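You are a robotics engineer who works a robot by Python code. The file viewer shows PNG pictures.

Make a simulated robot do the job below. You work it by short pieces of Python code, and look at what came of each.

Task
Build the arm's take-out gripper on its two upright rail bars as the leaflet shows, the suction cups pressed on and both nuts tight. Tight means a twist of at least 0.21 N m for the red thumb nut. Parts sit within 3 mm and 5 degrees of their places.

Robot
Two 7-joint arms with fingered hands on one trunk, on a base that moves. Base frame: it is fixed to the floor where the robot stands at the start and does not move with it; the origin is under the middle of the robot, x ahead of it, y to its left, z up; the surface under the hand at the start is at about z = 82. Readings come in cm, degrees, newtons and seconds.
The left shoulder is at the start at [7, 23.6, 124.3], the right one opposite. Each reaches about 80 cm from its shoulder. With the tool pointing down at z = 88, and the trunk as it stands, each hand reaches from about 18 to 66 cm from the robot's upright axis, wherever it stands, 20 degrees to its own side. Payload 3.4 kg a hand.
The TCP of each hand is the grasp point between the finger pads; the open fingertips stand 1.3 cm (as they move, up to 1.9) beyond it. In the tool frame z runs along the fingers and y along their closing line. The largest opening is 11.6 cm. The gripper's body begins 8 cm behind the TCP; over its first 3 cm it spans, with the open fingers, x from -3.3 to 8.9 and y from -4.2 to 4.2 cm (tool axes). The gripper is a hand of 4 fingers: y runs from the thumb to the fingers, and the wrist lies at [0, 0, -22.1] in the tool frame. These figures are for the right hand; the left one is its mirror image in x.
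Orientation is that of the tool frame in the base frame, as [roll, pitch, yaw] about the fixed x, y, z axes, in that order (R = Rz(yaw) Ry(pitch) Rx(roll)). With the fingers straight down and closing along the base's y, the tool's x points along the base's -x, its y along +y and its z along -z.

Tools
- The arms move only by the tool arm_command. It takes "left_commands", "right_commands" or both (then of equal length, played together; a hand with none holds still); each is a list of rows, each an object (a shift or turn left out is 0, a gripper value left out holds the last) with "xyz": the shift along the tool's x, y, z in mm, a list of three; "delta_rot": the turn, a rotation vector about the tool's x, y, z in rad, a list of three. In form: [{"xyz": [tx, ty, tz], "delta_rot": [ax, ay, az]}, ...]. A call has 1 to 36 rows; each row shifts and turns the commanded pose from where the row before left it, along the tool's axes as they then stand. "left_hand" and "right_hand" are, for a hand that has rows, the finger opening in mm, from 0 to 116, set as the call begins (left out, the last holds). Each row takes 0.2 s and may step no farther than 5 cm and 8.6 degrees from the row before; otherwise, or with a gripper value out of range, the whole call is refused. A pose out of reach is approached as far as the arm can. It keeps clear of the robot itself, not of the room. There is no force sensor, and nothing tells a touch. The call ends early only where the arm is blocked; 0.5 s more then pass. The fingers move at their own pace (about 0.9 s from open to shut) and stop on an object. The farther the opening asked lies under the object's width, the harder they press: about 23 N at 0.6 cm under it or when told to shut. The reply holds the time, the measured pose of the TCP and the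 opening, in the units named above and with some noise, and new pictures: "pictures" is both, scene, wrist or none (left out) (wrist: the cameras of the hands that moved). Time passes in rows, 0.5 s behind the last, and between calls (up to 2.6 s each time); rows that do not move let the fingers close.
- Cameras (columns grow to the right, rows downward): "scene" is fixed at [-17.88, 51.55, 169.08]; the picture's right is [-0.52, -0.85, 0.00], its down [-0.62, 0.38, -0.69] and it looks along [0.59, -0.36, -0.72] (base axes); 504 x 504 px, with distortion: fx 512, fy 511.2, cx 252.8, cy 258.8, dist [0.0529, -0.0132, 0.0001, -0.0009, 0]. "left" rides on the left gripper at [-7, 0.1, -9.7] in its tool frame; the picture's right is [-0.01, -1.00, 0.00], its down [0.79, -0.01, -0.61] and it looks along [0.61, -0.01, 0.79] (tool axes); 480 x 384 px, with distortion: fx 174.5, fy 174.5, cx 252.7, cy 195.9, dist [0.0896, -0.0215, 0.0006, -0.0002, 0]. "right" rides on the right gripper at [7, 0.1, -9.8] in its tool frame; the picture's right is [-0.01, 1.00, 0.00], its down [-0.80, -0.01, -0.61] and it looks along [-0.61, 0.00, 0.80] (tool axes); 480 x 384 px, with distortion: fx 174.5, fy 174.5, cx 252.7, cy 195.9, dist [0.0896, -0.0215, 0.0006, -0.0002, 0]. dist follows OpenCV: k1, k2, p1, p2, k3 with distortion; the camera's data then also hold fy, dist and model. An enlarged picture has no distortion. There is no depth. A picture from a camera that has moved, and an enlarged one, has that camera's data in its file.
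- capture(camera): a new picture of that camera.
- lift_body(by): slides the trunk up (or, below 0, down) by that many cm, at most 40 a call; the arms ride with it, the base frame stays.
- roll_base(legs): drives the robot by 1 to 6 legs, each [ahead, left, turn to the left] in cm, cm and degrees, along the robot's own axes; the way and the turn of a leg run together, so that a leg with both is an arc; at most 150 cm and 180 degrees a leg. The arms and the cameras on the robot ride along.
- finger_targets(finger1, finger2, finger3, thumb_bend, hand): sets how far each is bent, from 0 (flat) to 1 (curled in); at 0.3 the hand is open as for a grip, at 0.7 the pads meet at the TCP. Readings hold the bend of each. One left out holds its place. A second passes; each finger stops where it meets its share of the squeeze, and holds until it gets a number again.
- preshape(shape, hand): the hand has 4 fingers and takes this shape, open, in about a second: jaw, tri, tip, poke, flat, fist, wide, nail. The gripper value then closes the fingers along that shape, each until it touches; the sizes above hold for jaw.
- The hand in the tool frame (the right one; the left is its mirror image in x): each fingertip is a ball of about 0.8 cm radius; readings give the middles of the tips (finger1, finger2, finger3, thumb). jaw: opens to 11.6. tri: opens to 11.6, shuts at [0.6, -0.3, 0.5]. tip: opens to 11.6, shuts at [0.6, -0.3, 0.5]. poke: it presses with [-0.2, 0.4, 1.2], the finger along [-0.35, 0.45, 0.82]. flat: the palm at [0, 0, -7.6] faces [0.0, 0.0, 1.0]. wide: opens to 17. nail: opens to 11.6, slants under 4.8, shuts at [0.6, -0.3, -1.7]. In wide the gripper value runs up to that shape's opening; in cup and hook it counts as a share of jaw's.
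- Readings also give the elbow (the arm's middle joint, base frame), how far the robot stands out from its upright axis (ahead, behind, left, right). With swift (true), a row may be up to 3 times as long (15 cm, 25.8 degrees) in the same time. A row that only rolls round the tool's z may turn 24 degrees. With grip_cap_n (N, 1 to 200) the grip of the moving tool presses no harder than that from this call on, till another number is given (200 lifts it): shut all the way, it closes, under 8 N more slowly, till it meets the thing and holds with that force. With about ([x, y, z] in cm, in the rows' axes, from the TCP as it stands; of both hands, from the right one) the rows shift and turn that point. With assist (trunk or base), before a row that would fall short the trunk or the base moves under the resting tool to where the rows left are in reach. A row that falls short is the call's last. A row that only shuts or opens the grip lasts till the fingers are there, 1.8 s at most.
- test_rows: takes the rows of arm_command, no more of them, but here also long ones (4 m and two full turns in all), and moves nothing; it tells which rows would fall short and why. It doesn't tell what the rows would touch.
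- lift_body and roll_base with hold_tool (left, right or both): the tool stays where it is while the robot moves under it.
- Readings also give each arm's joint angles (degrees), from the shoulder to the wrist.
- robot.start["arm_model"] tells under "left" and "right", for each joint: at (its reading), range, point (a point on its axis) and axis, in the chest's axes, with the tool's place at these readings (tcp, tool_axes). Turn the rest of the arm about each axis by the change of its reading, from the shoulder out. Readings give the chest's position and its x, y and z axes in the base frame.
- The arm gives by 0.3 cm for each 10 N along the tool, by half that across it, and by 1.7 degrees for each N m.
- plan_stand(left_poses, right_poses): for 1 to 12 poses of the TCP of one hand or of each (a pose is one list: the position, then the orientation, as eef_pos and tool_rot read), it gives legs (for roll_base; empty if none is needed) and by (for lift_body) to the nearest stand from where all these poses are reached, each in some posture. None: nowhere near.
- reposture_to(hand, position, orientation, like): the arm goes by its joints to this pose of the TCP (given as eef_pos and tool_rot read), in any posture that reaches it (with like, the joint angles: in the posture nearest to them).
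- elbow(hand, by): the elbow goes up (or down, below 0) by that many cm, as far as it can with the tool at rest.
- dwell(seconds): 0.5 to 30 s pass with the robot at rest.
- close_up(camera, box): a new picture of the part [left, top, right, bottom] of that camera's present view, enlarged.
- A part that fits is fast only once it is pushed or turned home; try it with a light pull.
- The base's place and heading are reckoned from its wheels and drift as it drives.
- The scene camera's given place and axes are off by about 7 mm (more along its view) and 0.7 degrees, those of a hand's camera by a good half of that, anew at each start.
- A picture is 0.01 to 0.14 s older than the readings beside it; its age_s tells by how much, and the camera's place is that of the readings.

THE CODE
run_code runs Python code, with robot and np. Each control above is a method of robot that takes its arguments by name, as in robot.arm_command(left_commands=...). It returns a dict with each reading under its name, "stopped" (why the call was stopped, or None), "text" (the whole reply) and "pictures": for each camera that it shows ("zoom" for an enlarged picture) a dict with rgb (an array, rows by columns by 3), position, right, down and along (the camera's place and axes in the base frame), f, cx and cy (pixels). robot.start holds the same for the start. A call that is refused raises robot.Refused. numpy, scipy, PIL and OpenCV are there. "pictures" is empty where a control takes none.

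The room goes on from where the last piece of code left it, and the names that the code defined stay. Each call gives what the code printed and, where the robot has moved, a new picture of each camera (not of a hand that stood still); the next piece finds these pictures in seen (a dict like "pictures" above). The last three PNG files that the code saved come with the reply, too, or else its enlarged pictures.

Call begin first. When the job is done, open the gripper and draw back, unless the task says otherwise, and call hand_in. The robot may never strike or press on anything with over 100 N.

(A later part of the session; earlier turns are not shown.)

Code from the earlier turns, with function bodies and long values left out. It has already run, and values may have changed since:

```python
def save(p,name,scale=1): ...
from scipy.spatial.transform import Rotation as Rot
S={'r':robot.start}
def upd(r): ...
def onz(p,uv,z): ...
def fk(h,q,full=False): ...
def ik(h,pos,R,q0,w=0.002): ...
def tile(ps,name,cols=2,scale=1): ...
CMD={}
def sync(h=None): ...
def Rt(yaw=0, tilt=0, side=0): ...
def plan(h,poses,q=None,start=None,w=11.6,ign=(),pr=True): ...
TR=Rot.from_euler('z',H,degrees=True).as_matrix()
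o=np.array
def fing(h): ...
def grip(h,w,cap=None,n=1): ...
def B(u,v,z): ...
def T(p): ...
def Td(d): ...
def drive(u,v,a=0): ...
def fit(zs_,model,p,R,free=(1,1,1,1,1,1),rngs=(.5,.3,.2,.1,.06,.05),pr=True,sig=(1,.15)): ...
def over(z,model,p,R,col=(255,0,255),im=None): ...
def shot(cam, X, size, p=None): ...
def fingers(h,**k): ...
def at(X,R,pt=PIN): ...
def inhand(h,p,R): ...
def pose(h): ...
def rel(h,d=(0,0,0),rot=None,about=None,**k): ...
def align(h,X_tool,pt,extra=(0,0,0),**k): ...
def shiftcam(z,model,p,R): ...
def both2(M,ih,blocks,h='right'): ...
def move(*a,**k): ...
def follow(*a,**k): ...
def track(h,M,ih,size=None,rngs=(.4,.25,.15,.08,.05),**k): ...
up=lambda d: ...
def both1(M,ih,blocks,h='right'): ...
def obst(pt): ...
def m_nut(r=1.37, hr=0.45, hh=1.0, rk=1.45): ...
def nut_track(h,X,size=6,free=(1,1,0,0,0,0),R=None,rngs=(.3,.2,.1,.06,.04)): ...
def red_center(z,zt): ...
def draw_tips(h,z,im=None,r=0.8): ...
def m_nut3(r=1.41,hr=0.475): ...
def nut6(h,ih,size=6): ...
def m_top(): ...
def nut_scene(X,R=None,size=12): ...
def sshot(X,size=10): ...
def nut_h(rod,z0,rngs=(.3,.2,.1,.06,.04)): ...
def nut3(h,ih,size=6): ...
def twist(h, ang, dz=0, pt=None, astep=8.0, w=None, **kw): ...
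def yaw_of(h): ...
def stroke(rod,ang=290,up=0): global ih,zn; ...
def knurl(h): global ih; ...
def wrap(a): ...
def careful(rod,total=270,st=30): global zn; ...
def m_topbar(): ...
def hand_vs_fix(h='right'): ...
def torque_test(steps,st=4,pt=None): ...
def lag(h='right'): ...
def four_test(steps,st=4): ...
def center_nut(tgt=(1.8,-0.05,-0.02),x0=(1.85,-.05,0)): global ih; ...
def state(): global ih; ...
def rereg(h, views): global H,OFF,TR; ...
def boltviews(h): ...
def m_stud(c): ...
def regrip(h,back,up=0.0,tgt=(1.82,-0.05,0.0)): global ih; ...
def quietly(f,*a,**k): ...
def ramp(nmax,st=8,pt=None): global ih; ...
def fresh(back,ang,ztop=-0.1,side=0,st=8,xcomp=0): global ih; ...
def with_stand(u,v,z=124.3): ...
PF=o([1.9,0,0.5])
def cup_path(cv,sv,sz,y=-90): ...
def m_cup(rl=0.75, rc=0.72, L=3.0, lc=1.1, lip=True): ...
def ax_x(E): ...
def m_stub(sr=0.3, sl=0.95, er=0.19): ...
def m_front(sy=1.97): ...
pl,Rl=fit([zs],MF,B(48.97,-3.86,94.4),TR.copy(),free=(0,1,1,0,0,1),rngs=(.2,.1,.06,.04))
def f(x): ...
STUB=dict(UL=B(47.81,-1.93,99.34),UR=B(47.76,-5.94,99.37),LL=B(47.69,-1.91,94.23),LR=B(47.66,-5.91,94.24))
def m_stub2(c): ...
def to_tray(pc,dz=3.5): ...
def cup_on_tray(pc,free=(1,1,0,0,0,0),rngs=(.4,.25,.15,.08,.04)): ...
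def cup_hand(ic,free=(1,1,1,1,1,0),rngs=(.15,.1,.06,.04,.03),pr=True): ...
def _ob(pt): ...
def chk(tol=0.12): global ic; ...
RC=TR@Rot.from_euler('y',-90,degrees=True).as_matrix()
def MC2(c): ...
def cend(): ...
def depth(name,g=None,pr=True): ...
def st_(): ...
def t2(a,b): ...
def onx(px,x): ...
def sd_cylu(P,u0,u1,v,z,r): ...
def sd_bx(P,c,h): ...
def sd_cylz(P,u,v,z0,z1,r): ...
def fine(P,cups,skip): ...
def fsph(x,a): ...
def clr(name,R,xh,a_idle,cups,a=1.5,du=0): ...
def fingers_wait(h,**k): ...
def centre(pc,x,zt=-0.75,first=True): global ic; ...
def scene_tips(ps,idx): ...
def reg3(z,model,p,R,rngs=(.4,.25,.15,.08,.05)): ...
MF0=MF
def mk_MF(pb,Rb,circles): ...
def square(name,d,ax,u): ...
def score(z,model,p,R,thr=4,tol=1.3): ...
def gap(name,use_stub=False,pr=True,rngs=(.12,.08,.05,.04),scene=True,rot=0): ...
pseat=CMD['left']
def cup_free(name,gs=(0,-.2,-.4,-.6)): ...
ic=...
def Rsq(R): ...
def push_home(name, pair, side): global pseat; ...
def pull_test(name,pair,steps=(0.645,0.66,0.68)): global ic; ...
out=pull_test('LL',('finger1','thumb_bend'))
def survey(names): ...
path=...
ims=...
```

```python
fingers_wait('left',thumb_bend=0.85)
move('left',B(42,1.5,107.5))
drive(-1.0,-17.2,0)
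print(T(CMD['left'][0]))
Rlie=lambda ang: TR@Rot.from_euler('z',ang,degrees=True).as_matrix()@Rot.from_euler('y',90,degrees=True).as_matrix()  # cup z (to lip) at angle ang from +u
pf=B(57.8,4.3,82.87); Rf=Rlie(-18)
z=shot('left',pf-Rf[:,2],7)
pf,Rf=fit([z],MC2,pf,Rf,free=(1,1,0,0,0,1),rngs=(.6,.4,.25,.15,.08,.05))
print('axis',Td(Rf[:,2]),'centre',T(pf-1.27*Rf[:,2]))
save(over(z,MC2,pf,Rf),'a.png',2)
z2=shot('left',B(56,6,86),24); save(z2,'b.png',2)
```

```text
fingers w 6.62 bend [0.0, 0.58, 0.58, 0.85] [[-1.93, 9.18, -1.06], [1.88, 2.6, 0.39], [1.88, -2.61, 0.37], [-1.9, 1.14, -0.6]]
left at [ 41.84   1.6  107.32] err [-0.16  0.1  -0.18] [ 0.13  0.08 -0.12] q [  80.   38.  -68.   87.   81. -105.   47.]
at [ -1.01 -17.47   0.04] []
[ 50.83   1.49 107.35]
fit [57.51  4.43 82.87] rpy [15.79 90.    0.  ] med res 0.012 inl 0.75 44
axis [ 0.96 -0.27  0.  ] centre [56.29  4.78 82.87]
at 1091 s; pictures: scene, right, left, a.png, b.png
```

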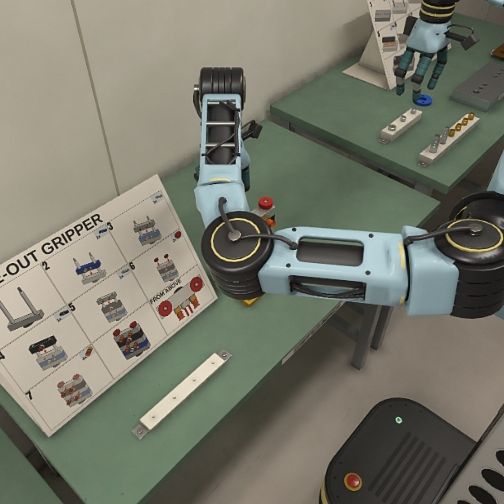

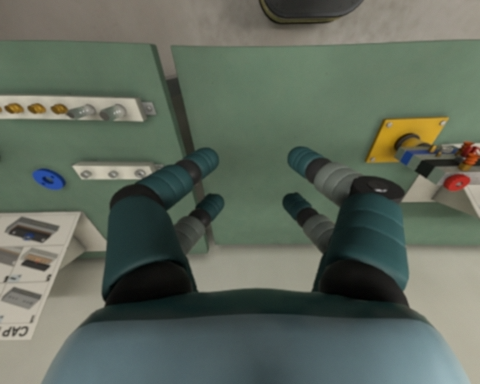

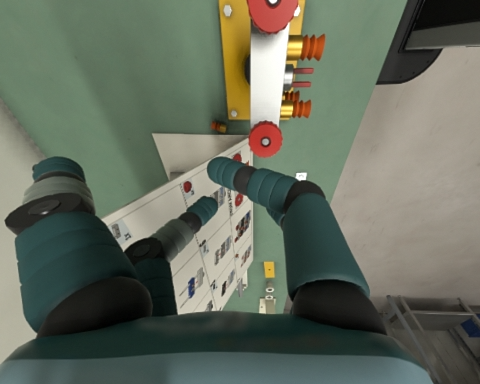

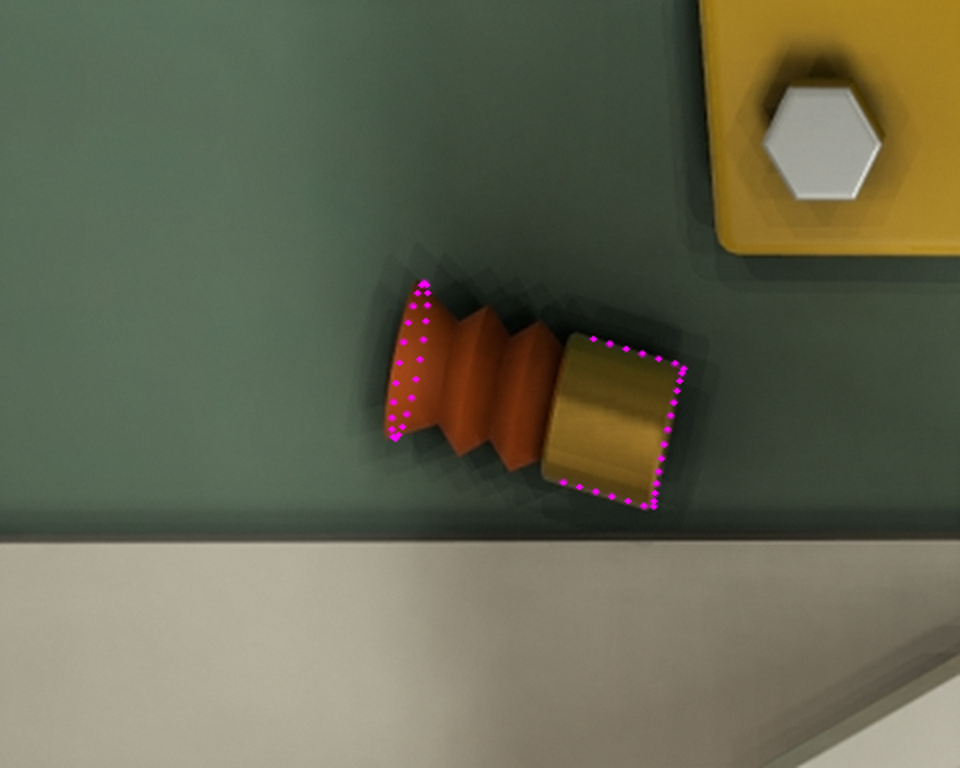

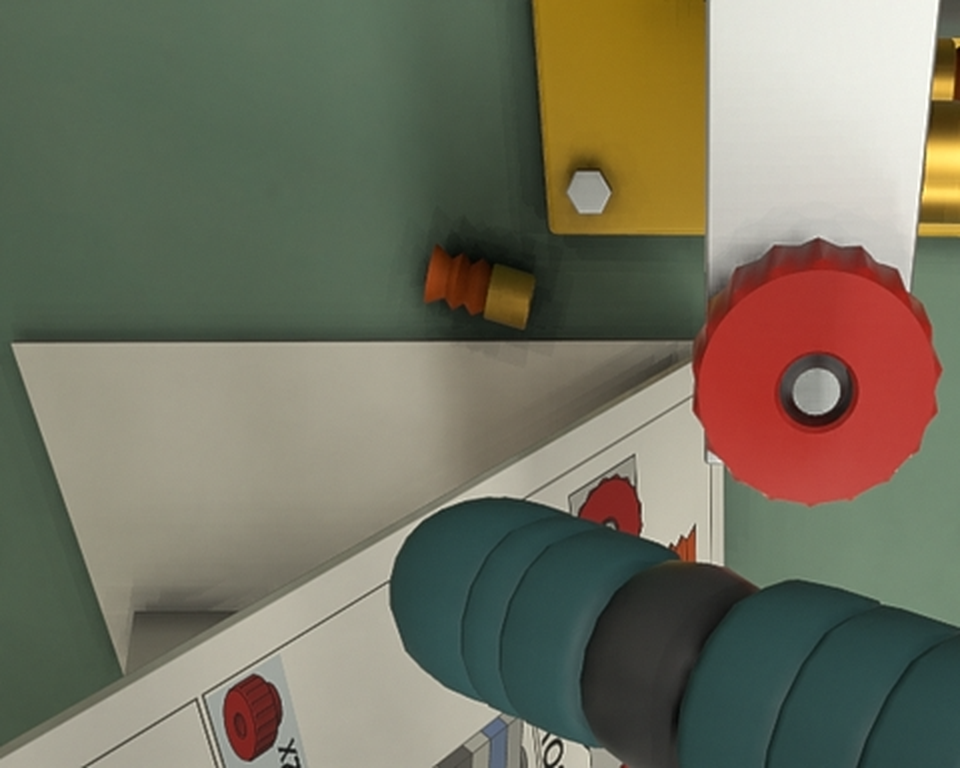

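```python
print('foot edge',T(onz(z,(0,270),82.35)),T(onz(z,(479,270),82.35)),'plate corner',T(onz(z,(359,127),83.2)))
def far_obs(P):
    D=fine(P,['UL','UR','LL'],None)
    D['plate']=sd_bx(P,(48.9,-3.8,82.6),(5.5,7.05,0.65)); D['bolt']=sd_cylz(P,53.3,2.2,82,83.9,0.55)
    D['foot']=sd_bx(P,(60,28.1,82.3),(9.6,21.9,0.2))
    e=o([14.7,0,25.]);e/=np.linalg.norm(e); n=o([-e[2],0,e[0]]); q=P-o([50.3,0,82.15])
    D['board']=sd_bx(np.stack([q@e,q[:,1],q@n],1),(14.6,28.1,-0.2),(14.6,21.9,0.35))
    return D
def chain(pts,rs,n=4):
    return [(o(pts[i])+(o(pts[i+1])-o(pts[i]))*f,rs[i]+(rs[i+1]-rs[i])*f) for i in range(len(pts)-1) for f in np.linspace(0,1,n+1)]
def hand_x(a):
    L=[]
    for s in(1,-1): L+=chain([(1.9,s*a,0.45),(1.9,s*(a*0.85+1.15),-1.25),(1.9,s*(a*0.45+3.2),-3.9),(1.9,s*3,-8.3)],[0.8,0.9,1.3,1.4])
    L+=chain([(-1.9,9.2,-1.05),(-1.9,7.2,-4.3),(-1.9,3,-8.3)],[0.8,1.3,1.4])
    L+=chain([(-1.9,1.15,-0.65),(-1.9,-0.6,-1.7),(-1.9,-2.8,-3.6),(-1.9,-3,-8.3)],[0.8,0.9,1.3,1.4])
    L+=[(o([x,y,zz]),2.4) for x in(-1,1) for y in(-1.8,1.8) for zz in(-10,-12)]+[(o([-7,0,-10.]),2.6),(o([-5,0,-15.]),2.5),(o([0,0,-16.]),4.5),(o([0,0,-22.]),5)]
    return L
def clr2(p,R,a,q=None):
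    L=[(p+R@c,r) for c,r in hand_x(a)]
    if q is not None:
        pts=fk('left',q,True)[2]; L+=[(pts[3]+(pts[5]-pts[3])*t,5.5) for t in np.linspace(0,1,8)]
    P=o([T(c) for c,r in L]); r=o([r for c,r in L]); D=far_obs(P)
    return [(k,v) for v,k in sorted([(round(float((d-r).min()),2),k) for k,d in D.items()])[:5]]
def Rx_(yaw,side): return TR@Rot.from_euler('z',yaw,degrees=True).as_matrix()@TR.T@Rt(-90,0,side)
cc=pf-1.27*Rf[:,2]; G=cc+[0,0,0.2]
for yaw in(0,-7,-14):
    for side in(6,10,14):
        R=Rx_(yaw,side); p,_=at(G,R,PF); q,e=ik('left',p,R,o(S['r']['left_joint angles'])); print(yaw,side,'e %.2f'%e,q.round(0),clr2(p,R,2.6,q))
```

```text
foot edge [61.96  6.38 82.37] [52.3   6.25 82.37] plate corner [54.42  3.34 83.22]
0 6 e 0.00 [ 65.  20. -81.  50.  67. -78.  32.] [('nuts', -0.46), ('table', 0.17), ('board', 0.64), ('plate', 0.68), ('foot', 0.76)]
0 10 e 0.00 [ 66.  17. -83.  48.  64. -80.  33.] [('nuts', -0.96), ('table', 0.17), ('plate', 0.65), ('foot', 0.76), ('board', 0.84)]
0 14 e 0.00 [ 66.  15. -85.  45.  62. -81.  35.] [('nuts', -1.27), ('table', 0.17), ('stack', 0.51), ('plate', 0.61), ('foot', 0.76)]
-7 6 e 0.00 [ 65.  21. -82.  53.  66. -78.  26.] [('nuts', -0.62), ('board', 0.17), ('table', 0.17), ('foot', 0.47), ('plate', 0.9)]
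-7 10 e 0.00 [ 66.  19. -84.  52.  64. -79.  29.] [('nuts', -1.2), ('table', 0.17), ('board', 0.38), ('foot', 0.48), ('plate', 0.64)]
-7 14 e 0.00 [ 66.  17. -86.  51.  62. -80.  31.] [('nuts', -1.63), ('table', 0.17), ('stack', 0.24), ('plate', 0.4), ('foot', 0.48)]
-14 6 e 0.00 [ 65.  23. -82.  55.  66. -77.  20.] [('nuts', -0.72), ('board', -0.3), ('table', 0.17), ('foot', 0.21), ('stack', 0.54)]
-14 10 e 0.00 [ 66.  21. -85.  55.  64. -78.  23.] [('nuts', -1.35), ('board', -0.09), ('table', 0.17), ('foot', 0.21), ('stack', 0.34)]
-14 14 e 0.00 [ 66.  20. -87.  55.  61. -79.  26.] [('nuts', -1.82), ('stack', 0.08), ('board', 0.11), ('plate', 0.17), ('table', 0.17)]
at 1091 s; pictures: none, as the robot has not moved
```

```python
def arm_clr(q,sh):
    pts=fk('left',q,True)[2]; P=o([T(pts[3]+(pts[5]-pts[3])*t+sh) for t in np.linspace(0,1,16)]); D=far_obs(P)
    return [(k,round(float(D[k].min()),1)) for k in('nuts','board')],T(pts[3]+sh).round(0)
R=Rx_(-4,8); p,_=at(G,R,PF)
for du,dv,dz in [(0,0,0),(0,0,6),(4,0,6),(4,0,10),(6,0,12),(4,8,8),(4,14,8),(6,10,12)]:
    sh=TR@o([du,dv,dz],float); q=o(S['r']['left_joint angles']); s=''
    for pp in (B(56.5,0,107),p+[0,0,12],p):
        q,e=ik('left',pp-sh,R,q); s+=' e%.2f q4 %d q6 %d'%(e,q[3],q[5])
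    print((du,dv,dz),s,arm_clr(q,sh))
print([l for l in S['r']['text'].split('\n') if 'stands' in l or 'trunk' in l])
```

```text
(0, 0, 0)  e0.00 q4 64 q6 -105 e0.00 q4 66 q6 -92 e0.00 q4 50 q6 -78 ([('nuts', 4.7), ('board', 9.3)], array([ 30.,  13., 114.]))
(0, 0, 6)  e0.00 q4 65 q6 -99 e0.00 q4 60 q6 -85 e0.00 q4 32 q6 -69 ([('nuts', 5.0), ('board', 9.3)], array([ 30.,   8., 118.]))
(4, 0, 6)  e0.00 q4 80 q6 -101 e0.00 q4 76 q6 -87 e0.00 q4 56 q6 -72 ([('nuts', 5.2), ('board', 9.3)], array([ 32.,  14., 117.]))
(4, 0, 10)  e0.00 q4 79 q6 -97 e0.00 q4 71 q6 -83 e0.00 q4 44 q6 -67 ([('nuts', 5.4), ('board', 9.3)], array([ 32.,  11., 120.]))
(6, 0, 12)  e0.00 q4 84 q6 -95 e0.00 q4 75 q6 -81 e0.00 q4 48 q6 -65 ([('nuts', 5.6), ('board', 9.3)], array([ 33.,  12., 121.]))
(4, 8, 8)  e0.00 q4 71 q6 -99 e0.00 q4 67 q6 -86 e0.00 q4 41 q6 -70 ([('nuts', 5.4), ('board', 9.3)], array([ 33.,  15., 118.]))
(4, 14, 8)  e0.00 q4 61 q6 -99 e0.00 q4 58 q6 -86 e0.01 q4 19 q6 -68 ([('nuts', 5.4), ('board', 9.3)], array([ 32.,  12., 119.]))
(6, 10, 12)  e0.00 q4 74 q6 -96 e0.00 q4 66 q6 -83 e0.00 q4 32 q6 -65 ([('nuts', 5.6), ('board', 9.3)], array([ 34.,  13., 121.]))
['trunk travel left (down, up): [-75.4, 18.6]', 'stands out: [62.8, 26.3, 45.7, 53.9]']
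at 1091 s; pictures: none, as the robot has not moved
```

```python
upd(robot.lift_body(by=9)); sync()
drive(3.0,-17.2,0)
print(T(CMD['left'][0]))
RX=Rx_(-4,6)
pathx=[at(B(58.5,2.3,108),RX,PF),at(B(58.5,2.3,98),RX,PF),at(B(58.3,2.5,90),RX,PF),at(B(57.5,3.8,87),RX,PF),at(G+[0,0,2.5],RX,PF),at(G,RX,PF)]
q=o(S['r']['left_joint angles']); p0,R0=CMD['left']
for p1,R1 in pathx:
    for f in(.5,1):
        pp=p0+(p1-p0)*f; q,e=ik('left',pp,R1,q); print(T(pp).round(1),'e%.2f'%e,q.round(0),clr2(pp,R1,2.6)[:3],arm_clr(q,0)[0])
    p0=p1
```

```text
at [  2.28 -16.83   0.04] []
[ 54.61   1.64 116.33]
[ 56.5   1.  112.3] e0.00 [  79.   32.  -73.   81.   75. -103.   42.] [('board', 7.37), ('nuts', 9.88), ('stack', 11.53)] [('nuts', 30.8), ('board', 29.2)]
[ 58.4   0.4 108.3] e0.00 [ 77.  28. -76.  73.  72. -98.  39.] [('board', 4.7), ('nuts', 7.33), ('stack', 8.72)] [('nuts', 27.6), ('board', 25.2)]
[ 58.4   0.4 103.3] e0.00 [ 73.  27. -78.  71.  69. -93.  38.] [('board', 3.44), ('nuts', 4.65), ('stack', 5.44)] [('nuts', 23.5), ('board', 20.8)]
[58.4  0.4 98.3] e0.00 [ 69.  25. -80.  67.  67. -87.  37.] [('nuts', 2.65), ('stack', 3.01), ('board', 3.35)] [('nuts', 19.1), ('board', 16.7)]
[58.3  0.5 94.3] e0.00 [ 65.  23. -81.  62.  66. -82.  36.] [('stack', 2.45), ('nuts', 2.98), ('board', 3.0)] [('nuts', 15.5), ('board', 13.8)]
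[58.2  0.6 90.3] e0.00 [ 62.  20. -82.  55.  64. -77.  33.] [('stack', 2.37), ('board', 2.73), ('nuts', 3.41)] [('nuts', 12.0), ('board', 11.7)]
[57.8  1.2 88.8] e0.00 [ 61.  20. -83.  54.  64. -75.  33.] [('board', 2.08), ('stack', 2.16), ('nuts', 2.94)] [('nuts', 10.6), ('board', 10.9)]
[57.4  1.9 87.3] e0.00 [ 60.  20. -83.  53.  64. -73.  32.] [('board', 1.44), ('stack', 2.12), ('nuts', 2.26)] [('nuts', 9.2), ('board', 10.1)]
[56.8  2.4 86.6] e0.00 [ 59.  22. -83.  55.  63. -72.  33.] [('board', 0.95), ('nuts', 1.62), ('stack', 1.87)] [('nuts', 8.4), ('board', 10.0)]
[56.2  2.8 85.9] e0.00 [ 58.  23. -84.  56.  63. -72.  33.] [('board', 0.46), ('nuts', 1.07), ('stack', 1.27)] [('nuts', 7.5), ('board', 9.8)]
[56.2  2.8 84.6] e0.00 [ 57.  21. -84.  52.  63. -70.  32.] [('board', 0.43), ('nuts', 1.07), ('plate', 1.24)] [('nuts', 6.5), ('board', 9.3)]
[56.2  2.8 83.4] e0.00 [ 56.  19. -84.  49.  63. -68.  31.] [('table', 0.17), ('board', 0.37), ('foot', 0.59)] [('nuts', 5.6), ('board', 8.8)]
at 1095 s; pictures: scene, right, left
```

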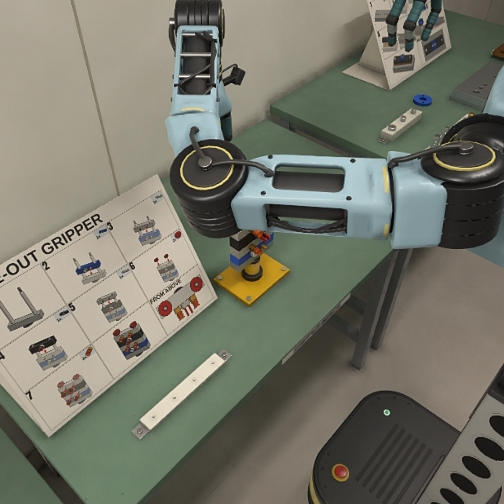

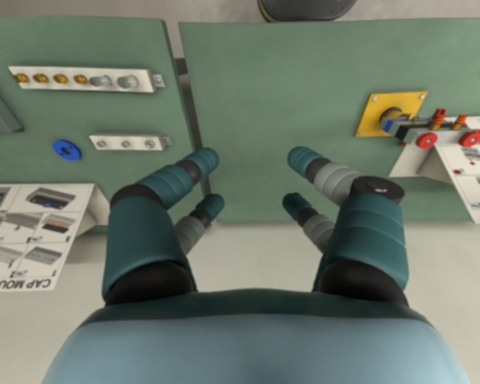

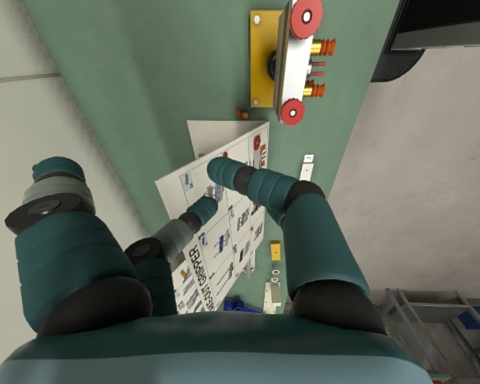

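```python
sync()
pr_=[(B(50,-36,114),Rt(0,0,30)),(B(54,-28,102),Rt(0,0,70))]
plan('right',pr_,w=4.5)
try: follow('right',pr_)
except Exception as e: print(e)
follow('left',pathx[:3],step=2,astep=4)
zr=shot('right',B(53,2,95),36)
z=shot('left',cc,9)
save(zr,'a.png',2); save(z,'b.png',2)
```

```text
[ 50. -36. 114.] err 0.00 (np.float64(26.0), 'fixture') [ 79.  62. -78. 102. 109. -75. -54.] elbow [ 25. -64. 131.]
[ 54. -28. 102.] err 0.00 (np.float64(15.9), 'table') [  48.   42.  -66.   67.  140.  -64. -100.] elbow [ 27. -57. 120.]
right at [ 54.11 -27.77 102.09] err [0.11 0.23 0.09] [-0.05  0.07 -0.11] q [  48.   44.  -68.   69.  141.  -62. -100.]
left at [58.49  0.82 90.15] err [ 0.33  0.26 -0.15] [0.17 0.15 0.09] q [ 61.  20. -80.  55.  62. -78.  33.]
at 1101 s; pictures: scene, right, left, a.png, b.png
```

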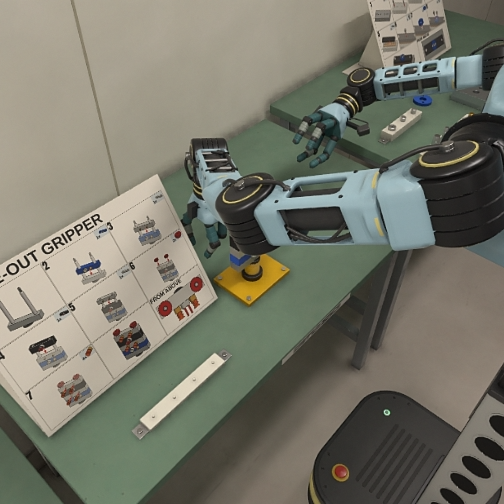

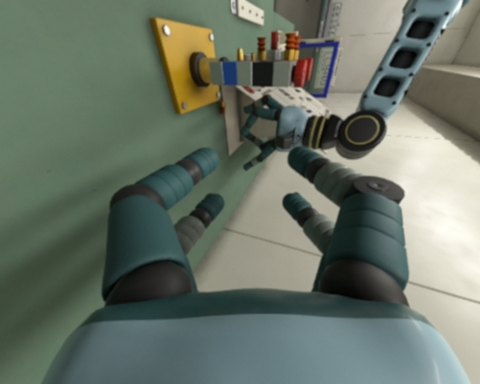

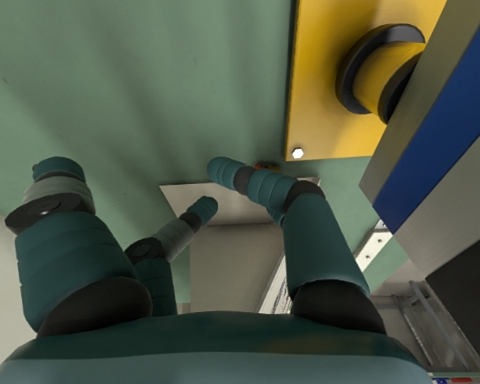

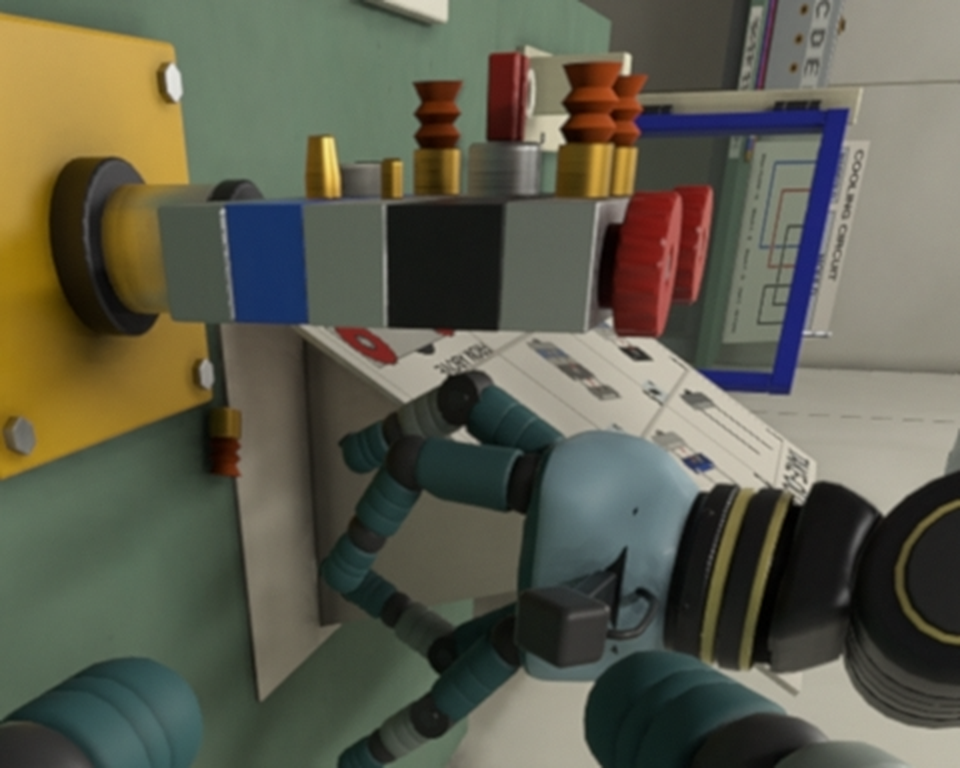

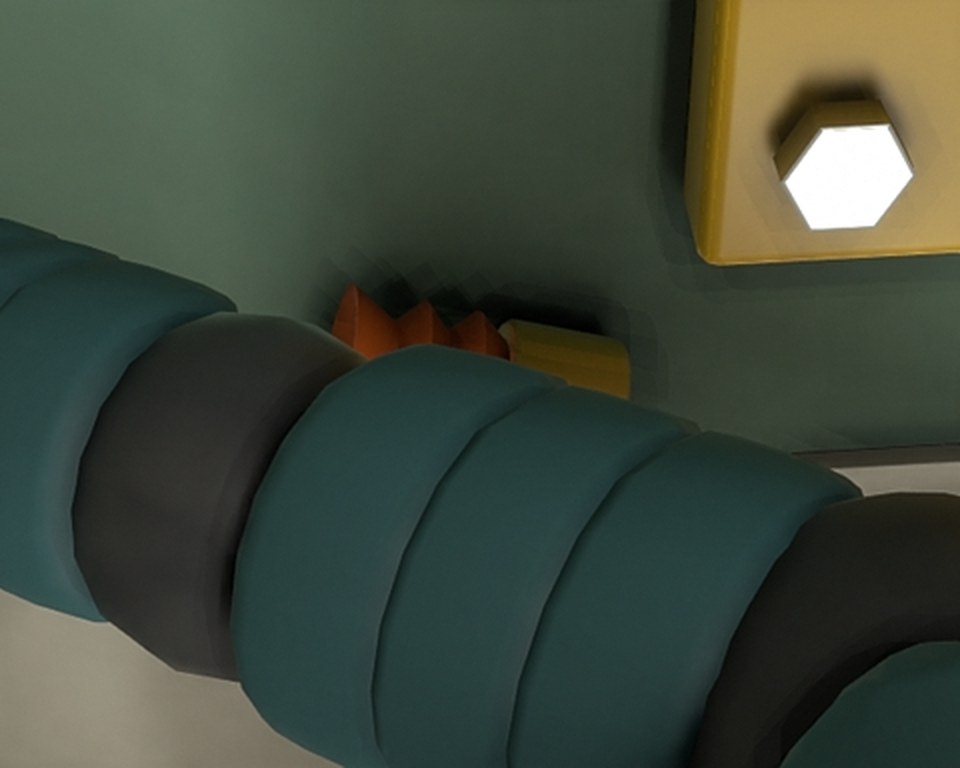

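```python
fingers_wait('left',thumb_bend=0.6)
follow('left',[at(B(57.5,3.3,87),RX,PF)],step=1)
def lying(pf,Rf,rngs=(.5,.3,.2,.12,.07,.04),free=(1,1,1,0,0,1)):
    z=shot('left',pf-1.2*Rf[:,2],7); pf,Rf=fit([z],MC2,pf,Rf,free=free,rngs=rngs,pr=False)
    ph,Rh=pose('left'); c=Rh.T@(pf-1.27*Rf[:,2]-ph); a=Rh.T@Rf[:,2]
    print('  centre',T(pf-1.27*Rf[:,2]).round(2),'in tool',c.round(2),'axis in tool',a.round(2),'inl',score(z,MC2,pf,Rf))
    return pf,Rf,c,a,over(z,MC2,pf,Rf)
pf,Rf,c_,a_,im=lying(pf,Rf)
save(im,'b.png',2); save(shot('right',B(53,2,95),36),'a.png',2)
```

```text
fingers w 9.98 bend [0.0, 0.58, 0.58, 0.61] [[-1.93, 9.18, -1.06], [1.88, 2.6, 0.39], [1.88, -2.61, 0.37], [-1.91, -2.12, 0.51]]
left at [57.7   1.37 87.34] err [0.33 0.   0.04] [0.18 0.22 0.02] q [ 60.  20. -83.  53.  63. -74.  33.]
  centre [56.36  4.42 82.89] in tool [ 2.46 -1.53  4.75] axis in tool [-0.21  0.98 -0.03] inl 47
at 1103 s; pictures: scene, left, b.png, a.png
```

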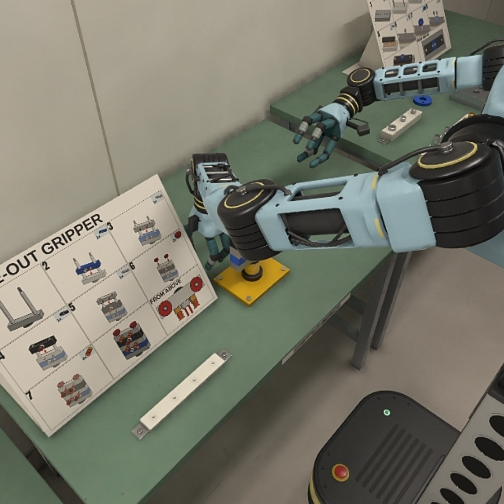

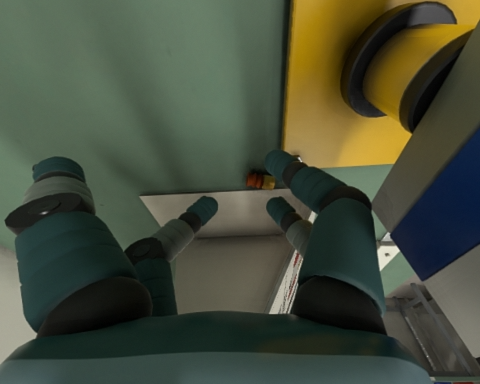

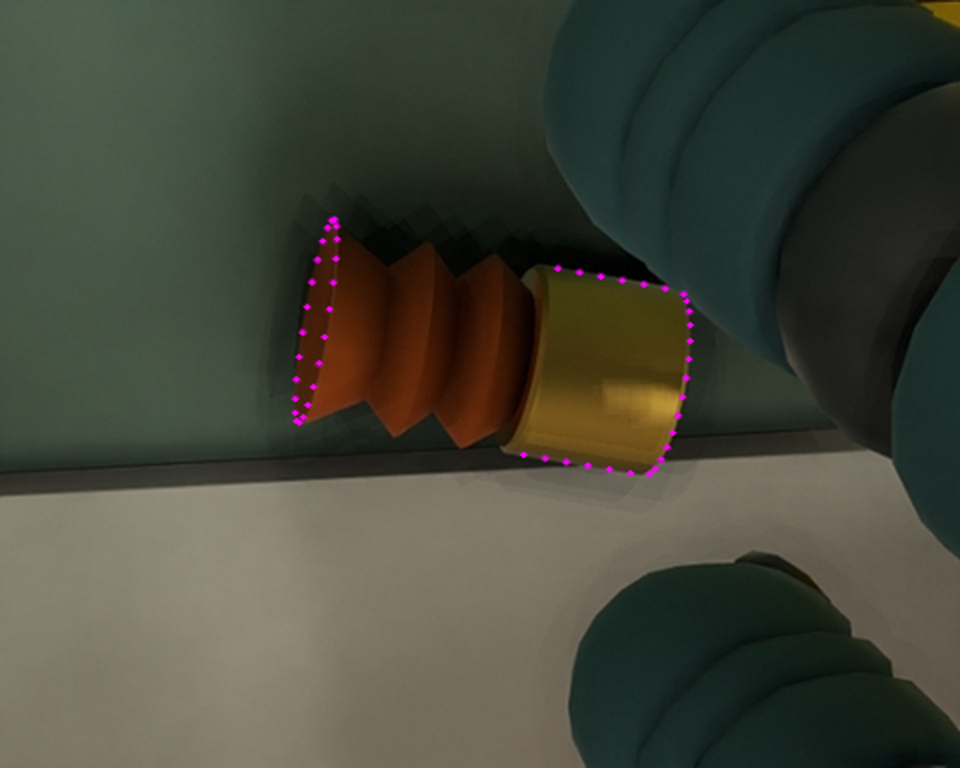

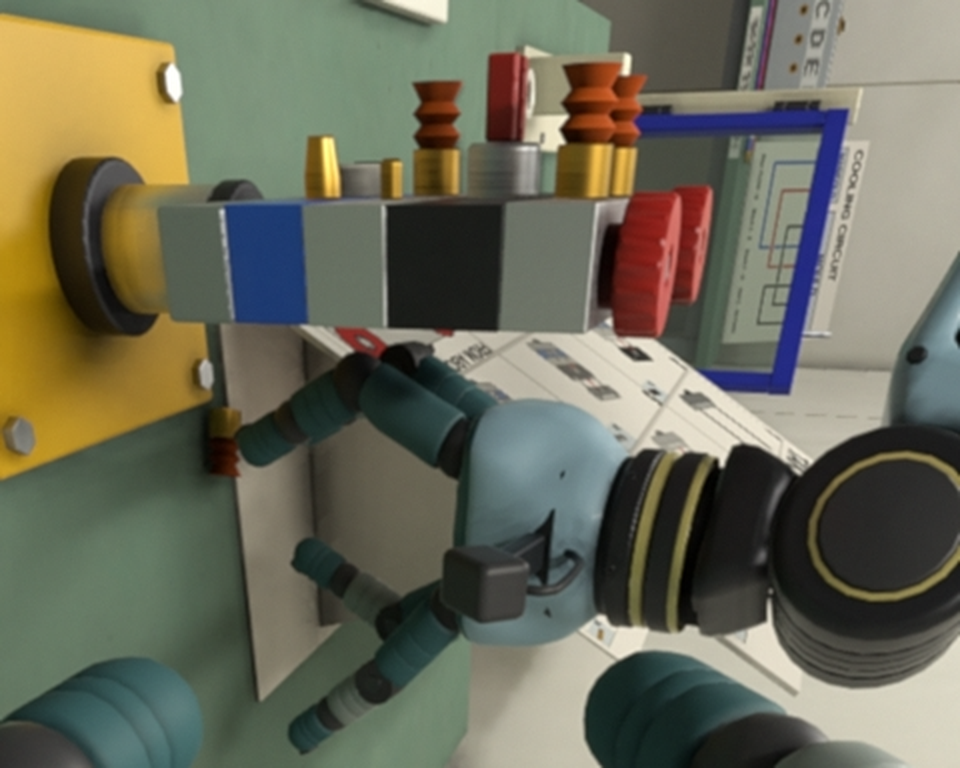

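```python
fingers_wait('left',thumb_bend=0.85); fingers_wait('left',finger2=0.565,finger3=0.565)
TG=o([1.88,0,0.68])
align('left',c_,TG,extra=(0,0,1.6),step=0.5)
print(clr2(*CMD['left'],2.8))
try: pf,Rf,c_,a_,im=lying(pf,Rf,rngs=(.2,.12,.07,.04),free=(1,1,0,0,0,0))
except Exception as e: print(e)
save(im,'b.png',2); save(shot('right',B(53,2,95),36),'a.png',2)
```

```text
fingers w 6.71 bend [0.0, 0.58, 0.58, 0.85] [[-1.93, 9.18, -1.06], [1.88, 2.6, 0.39], [1.88, -2.61, 0.37], [-1.92, 0.95, -0.62]]
fingers w 6.65 bend [0.0, 0.56, 0.56, 0.85] [[-1.93, 9.18, -1.06], [1.88, 2.76, 0.46], [1.9, -2.86, 0.36], [-1.88, 1.02, -0.6]]
left at [56.1   2.55 84.73] err [ 0.19  0.08 -0.18] [0.15 0.16 0.05] q [ 57.  22. -83.  55.  62. -71.  34.]
[('nuts', 0.78), ('board', 0.82), ('stack', 1.01), ('plate', 1.15), ('bolt', 1.2)]
  centre [56.32  4.4  82.89] in tool [1.66 0.1  2.03] axis in tool [-0.21  0.98 -0.03] inl 16
at 1107 s; pictures: scene, left, b.png, a.png
```

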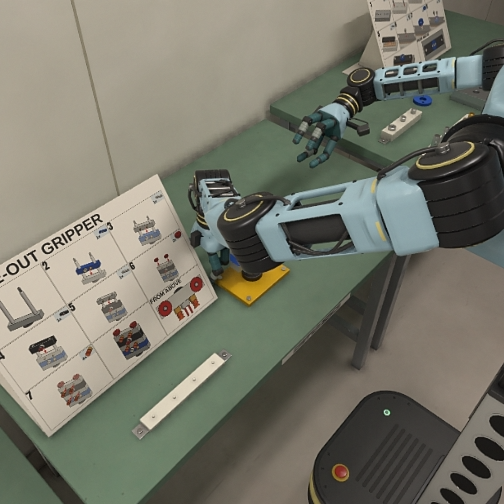

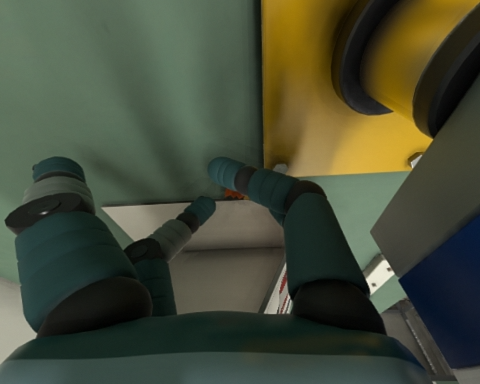

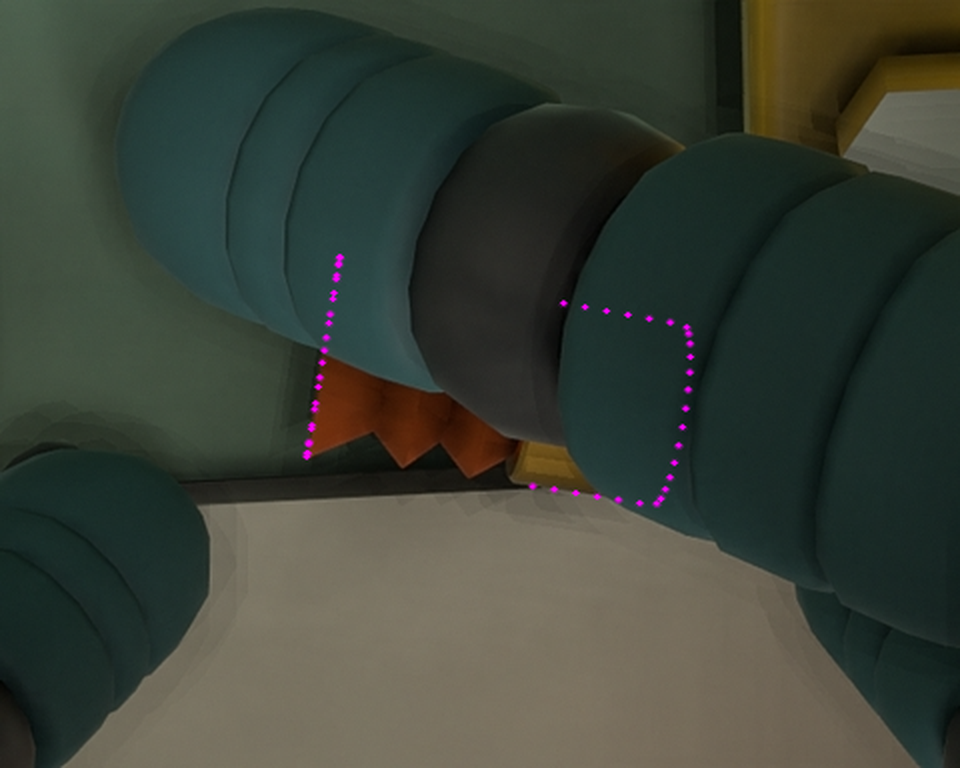

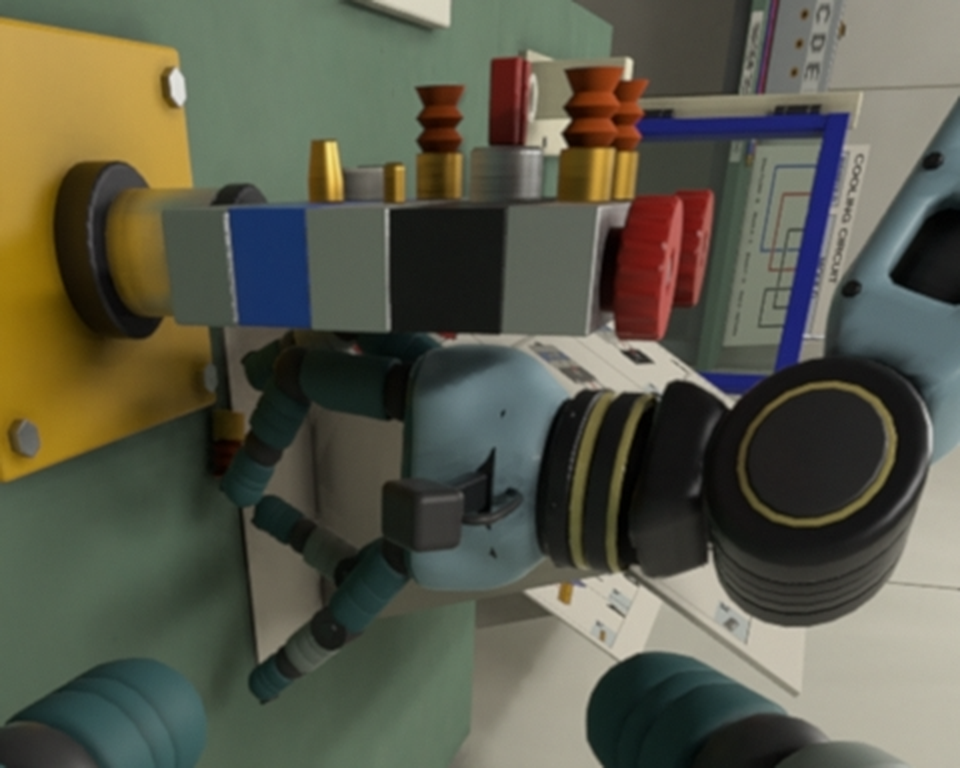

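```python
align('left',c_,TG,extra=(0,0,0.5),step=0.3)
pf,Rf,c_,a_,im=lying(pf,Rf,rngs=(.2,.12,.07,.04),free=(1,1,0,0,0,0))
align('left',c_,TG,step=0.2)
pf,Rf,c_,a_,im=lying(pf,Rf,rngs=(.2,.12,.07,.04),free=(1,1,0,0,0,0))
save(im,'b.png',2); save(shot('right',B(56,4,85),12),'a.png',2)
```

```text
left at [56.25  2.34 83.98] err [ 0.25 -0.05 -0.07] [0.22 0.07 0.03] q [ 56.  20. -83.  52.  62. -70.  33.]
  centre [56.45  4.34 82.89] in tool [1.88 0.06 1.3 ] axis in tool [-0.21  0.98 -0.02] inl 28
left at [56.3   2.56 83.39] err [ 0.23  0.11 -0.04] [ 0.26  0.14 -0.02] q [ 56.  20. -83.  50.  62. -69.  32.]
  centre [56.4   4.44 82.89] in tool [ 1.82 -0.03  0.71] axis in tool [-0.21  0.98 -0.03] inl 23
at 1110 s; pictures: scene, left, b.png, a.png
```

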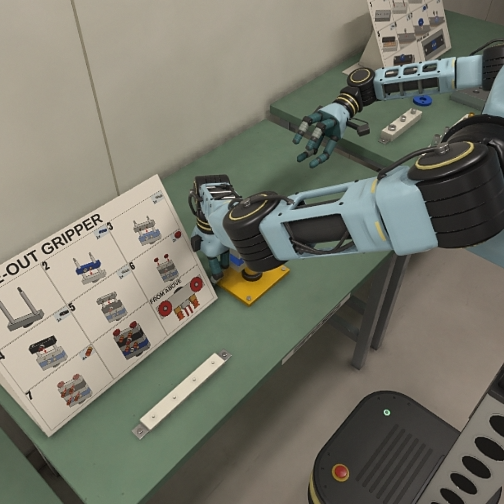

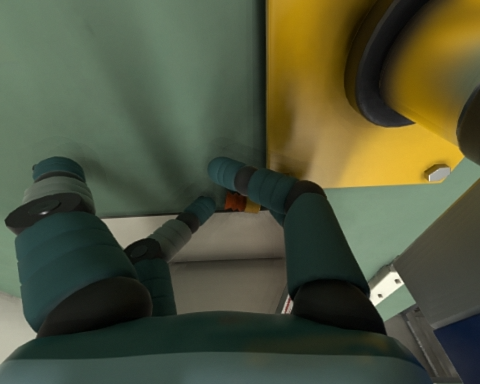

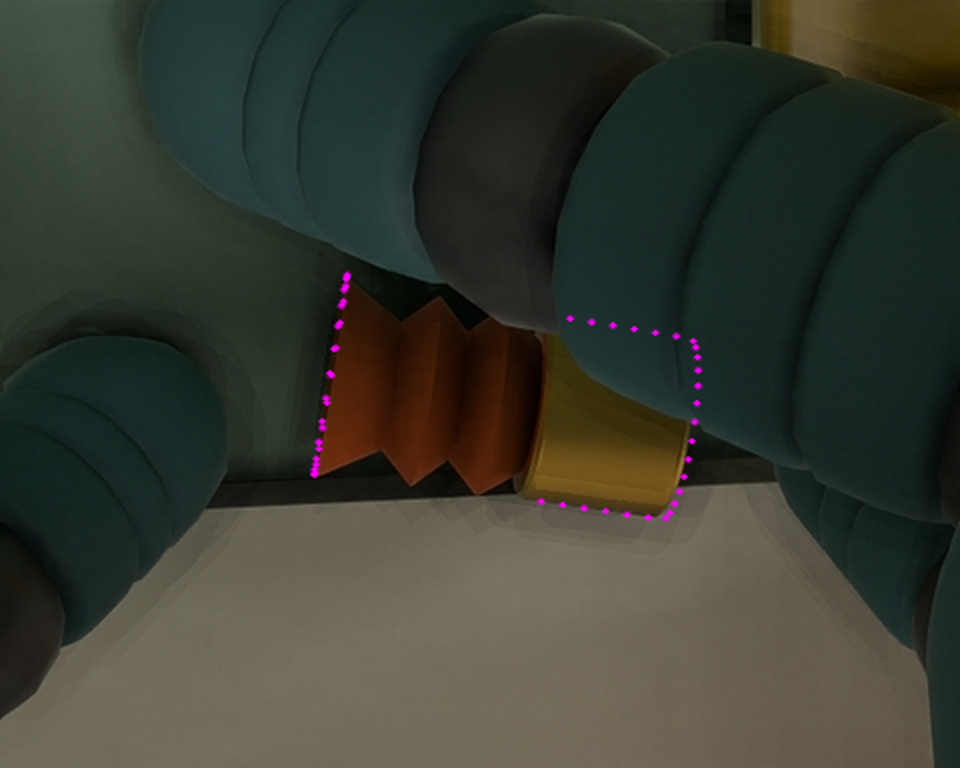

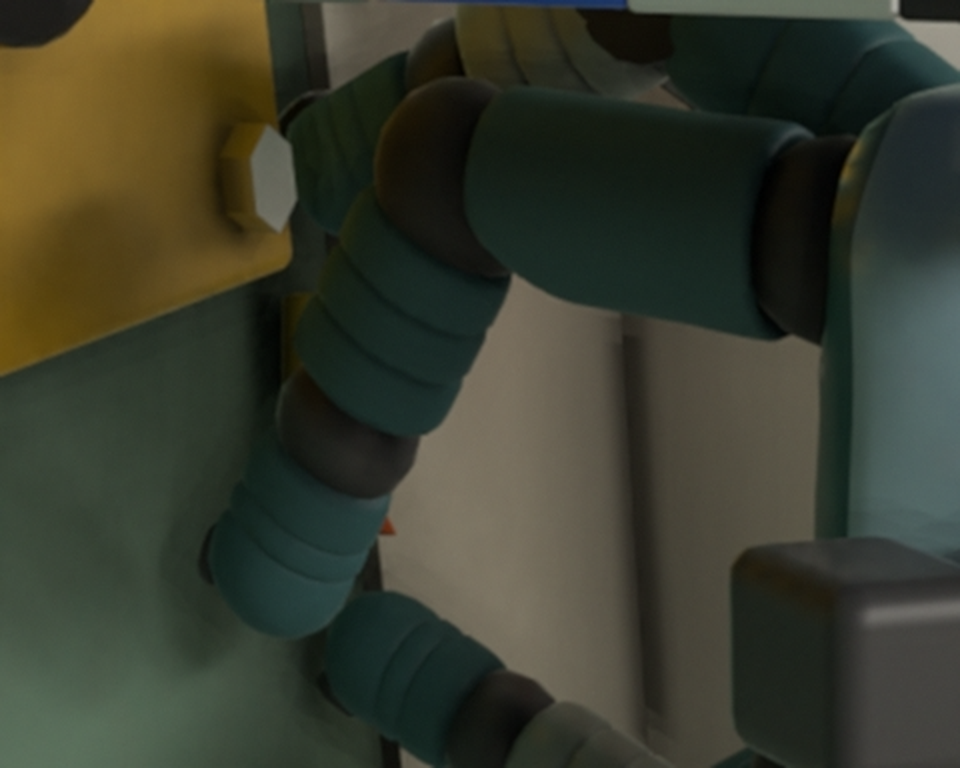

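```python
rel('left',(0,-0.2,-0.08),step=0.1,cap=5)
out=[]
for b in (0.585,0.598,0.61,0.625,0.64):
    quietly(fingers,'left',finger2=b,finger3=b); upd(robot.dwell(seconds=0.5)); fing('left')
    out.append(shot('left',pf-1.2*Rf[:,2],7))
tile(out[1:],'a.png',2)
```

```text
left at [56.44  2.45 83.25] err [ 0.37  0.2  -0.11] [0.2  0.14 0.19] q [ 56.  19. -83.  50.  62. -69.  32.]
fingers w 6.65 bend [0.0, 0.58, 0.58, 0.85] [[-1.93, 9.18, -1.06], [1.9, 2.61, 0.36], [1.84, -2.62, 0.42], [-1.88, 1.02, -0.6]]
fingers w 6.65 bend [0.0, 0.59, 0.59, 0.85] [[-1.93, 9.18, -1.06], [1.87, 2.44, 0.43], [2.0, -2.46, 0.42], [-1.88, 1.02, -0.6]]
fingers w 6.65 bend [0.0, 0.61, 0.61, 0.85] [[-1.93, 9.18, -1.06], [1.94, 2.09, 0.35], [1.92, -2.22, 0.39], [-1.88, 1.02, -0.6]]
fingers w 6.65 bend [0.0, 0.61, 0.62, 0.85] [[-1.93, 9.18, -1.06], [1.95, 2.08, 0.49], [1.93, -1.99, 0.44], [-1.88, 1.02, -0.6]]
fingers w 6.65 bend [0.0, 0.61, 0.62, 0.85] [[-1.93, 9.18, -1.06], [1.95, 2.08, 0.49], [1.93, -1.99, 0.44], [-1.88, 1.02, -0.6]]
at 1117 s; pictures: scene, a.png
```

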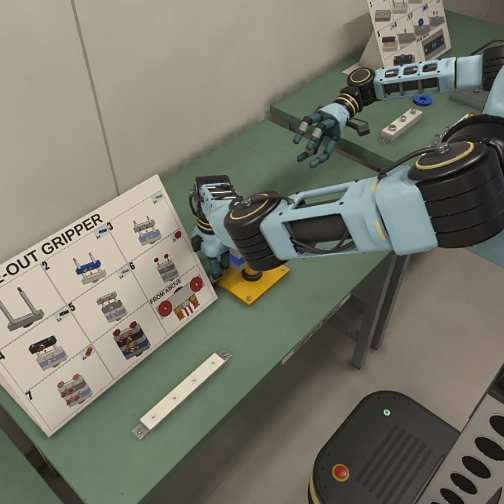

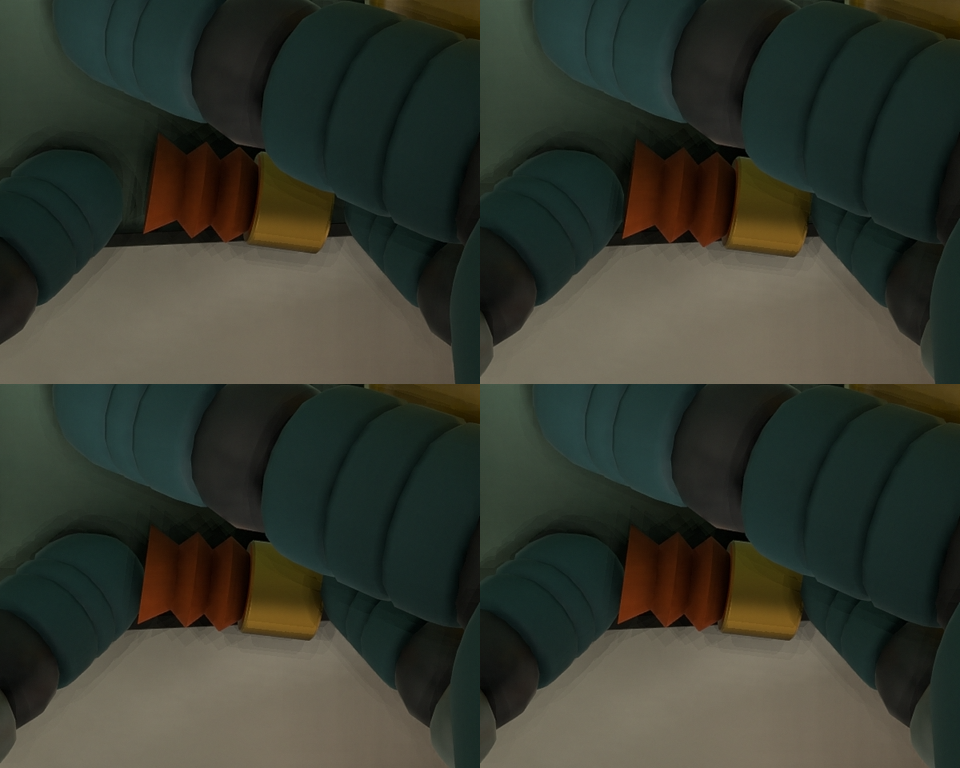

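```python
ph,Rh=pose('left')
pf,Rf,c_,a_,im=lying(pf,Rf,rngs=(.25,.15,.1,.06,.04))
ic=inhand('left',pf,Rf)
def cup_hand(ic,free=(1,1,1,1,1,1),rngs=(.15,.1,.06,.04,.03),pr=True):
    ph,Rh=pose('left'); p=ph+Rh@ic[0];R=Rh@ic[1]; z=shot('left',p-R[:,2],6)
    p,R=fit([z],MC2,p,R,free=free,rngs=rngs,pr=False); ic=inhand('left',p,R)
    if pr: print('  cup in hand',ic[0],'axis',ic[1][:,2].round(3),'inl',score(z,MC2,p,R))
    return ic,over(z,MC2,p,R)
ic,im0=cup_hand(ic)
rel('left',(0,0,0.6),step=0.2); ic,im1=cup_hand(ic)
upd(robot.dwell(seconds=6)); ic,im2=cup_hand(ic); fing('left')
rel('left',(0.8,-1.0,1.8),step=0.4); ic,im3=cup_hand(ic)
tile([im0,im1,im2,im3],'a.png',2)
```

```text
centre [56.65  4.68 82.75] in tool [2.18 0.07 0.73] axis in tool [-0.18  0.98 -0.02] inl 33
  cup in hand [1.99 1.33 0.7 ] axis [-0.18  0.98 -0.04] inl 37
left at [56.24  2.33 83.94] err [ 0.17  0.09 -0.01] [0.29 0.11 0.11] q [ 56.  20. -83.  52.  61. -70.  32.]
  cup in hand [2.03 1.36 0.77] axis [-0.17  0.98 -0.05] inl 37
  cup in hand [1.95 1.34 0.69] axis [-0.17  0.98 -0.05] inl 32
fingers w 6.65 bend [0.0, 0.61, 0.62, 0.85] [[-1.93, 9.18, -1.06], [1.95, 2.08, 0.49], [1.93, -1.99, 0.44], [-1.88, 1.02, -0.6]]
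left at [57.04  1.35 85.68] err [ 0.17  0.1  -0.07] [0.09 0.1  0.05] q [ 58.  19. -82.  52.  62. -72.  33.]
  cup in hand [2.06 1.36 0.82] axis [-0.17  0.98 -0.05] inl 38
at 1126 s; pictures: scene, left, a.png
```

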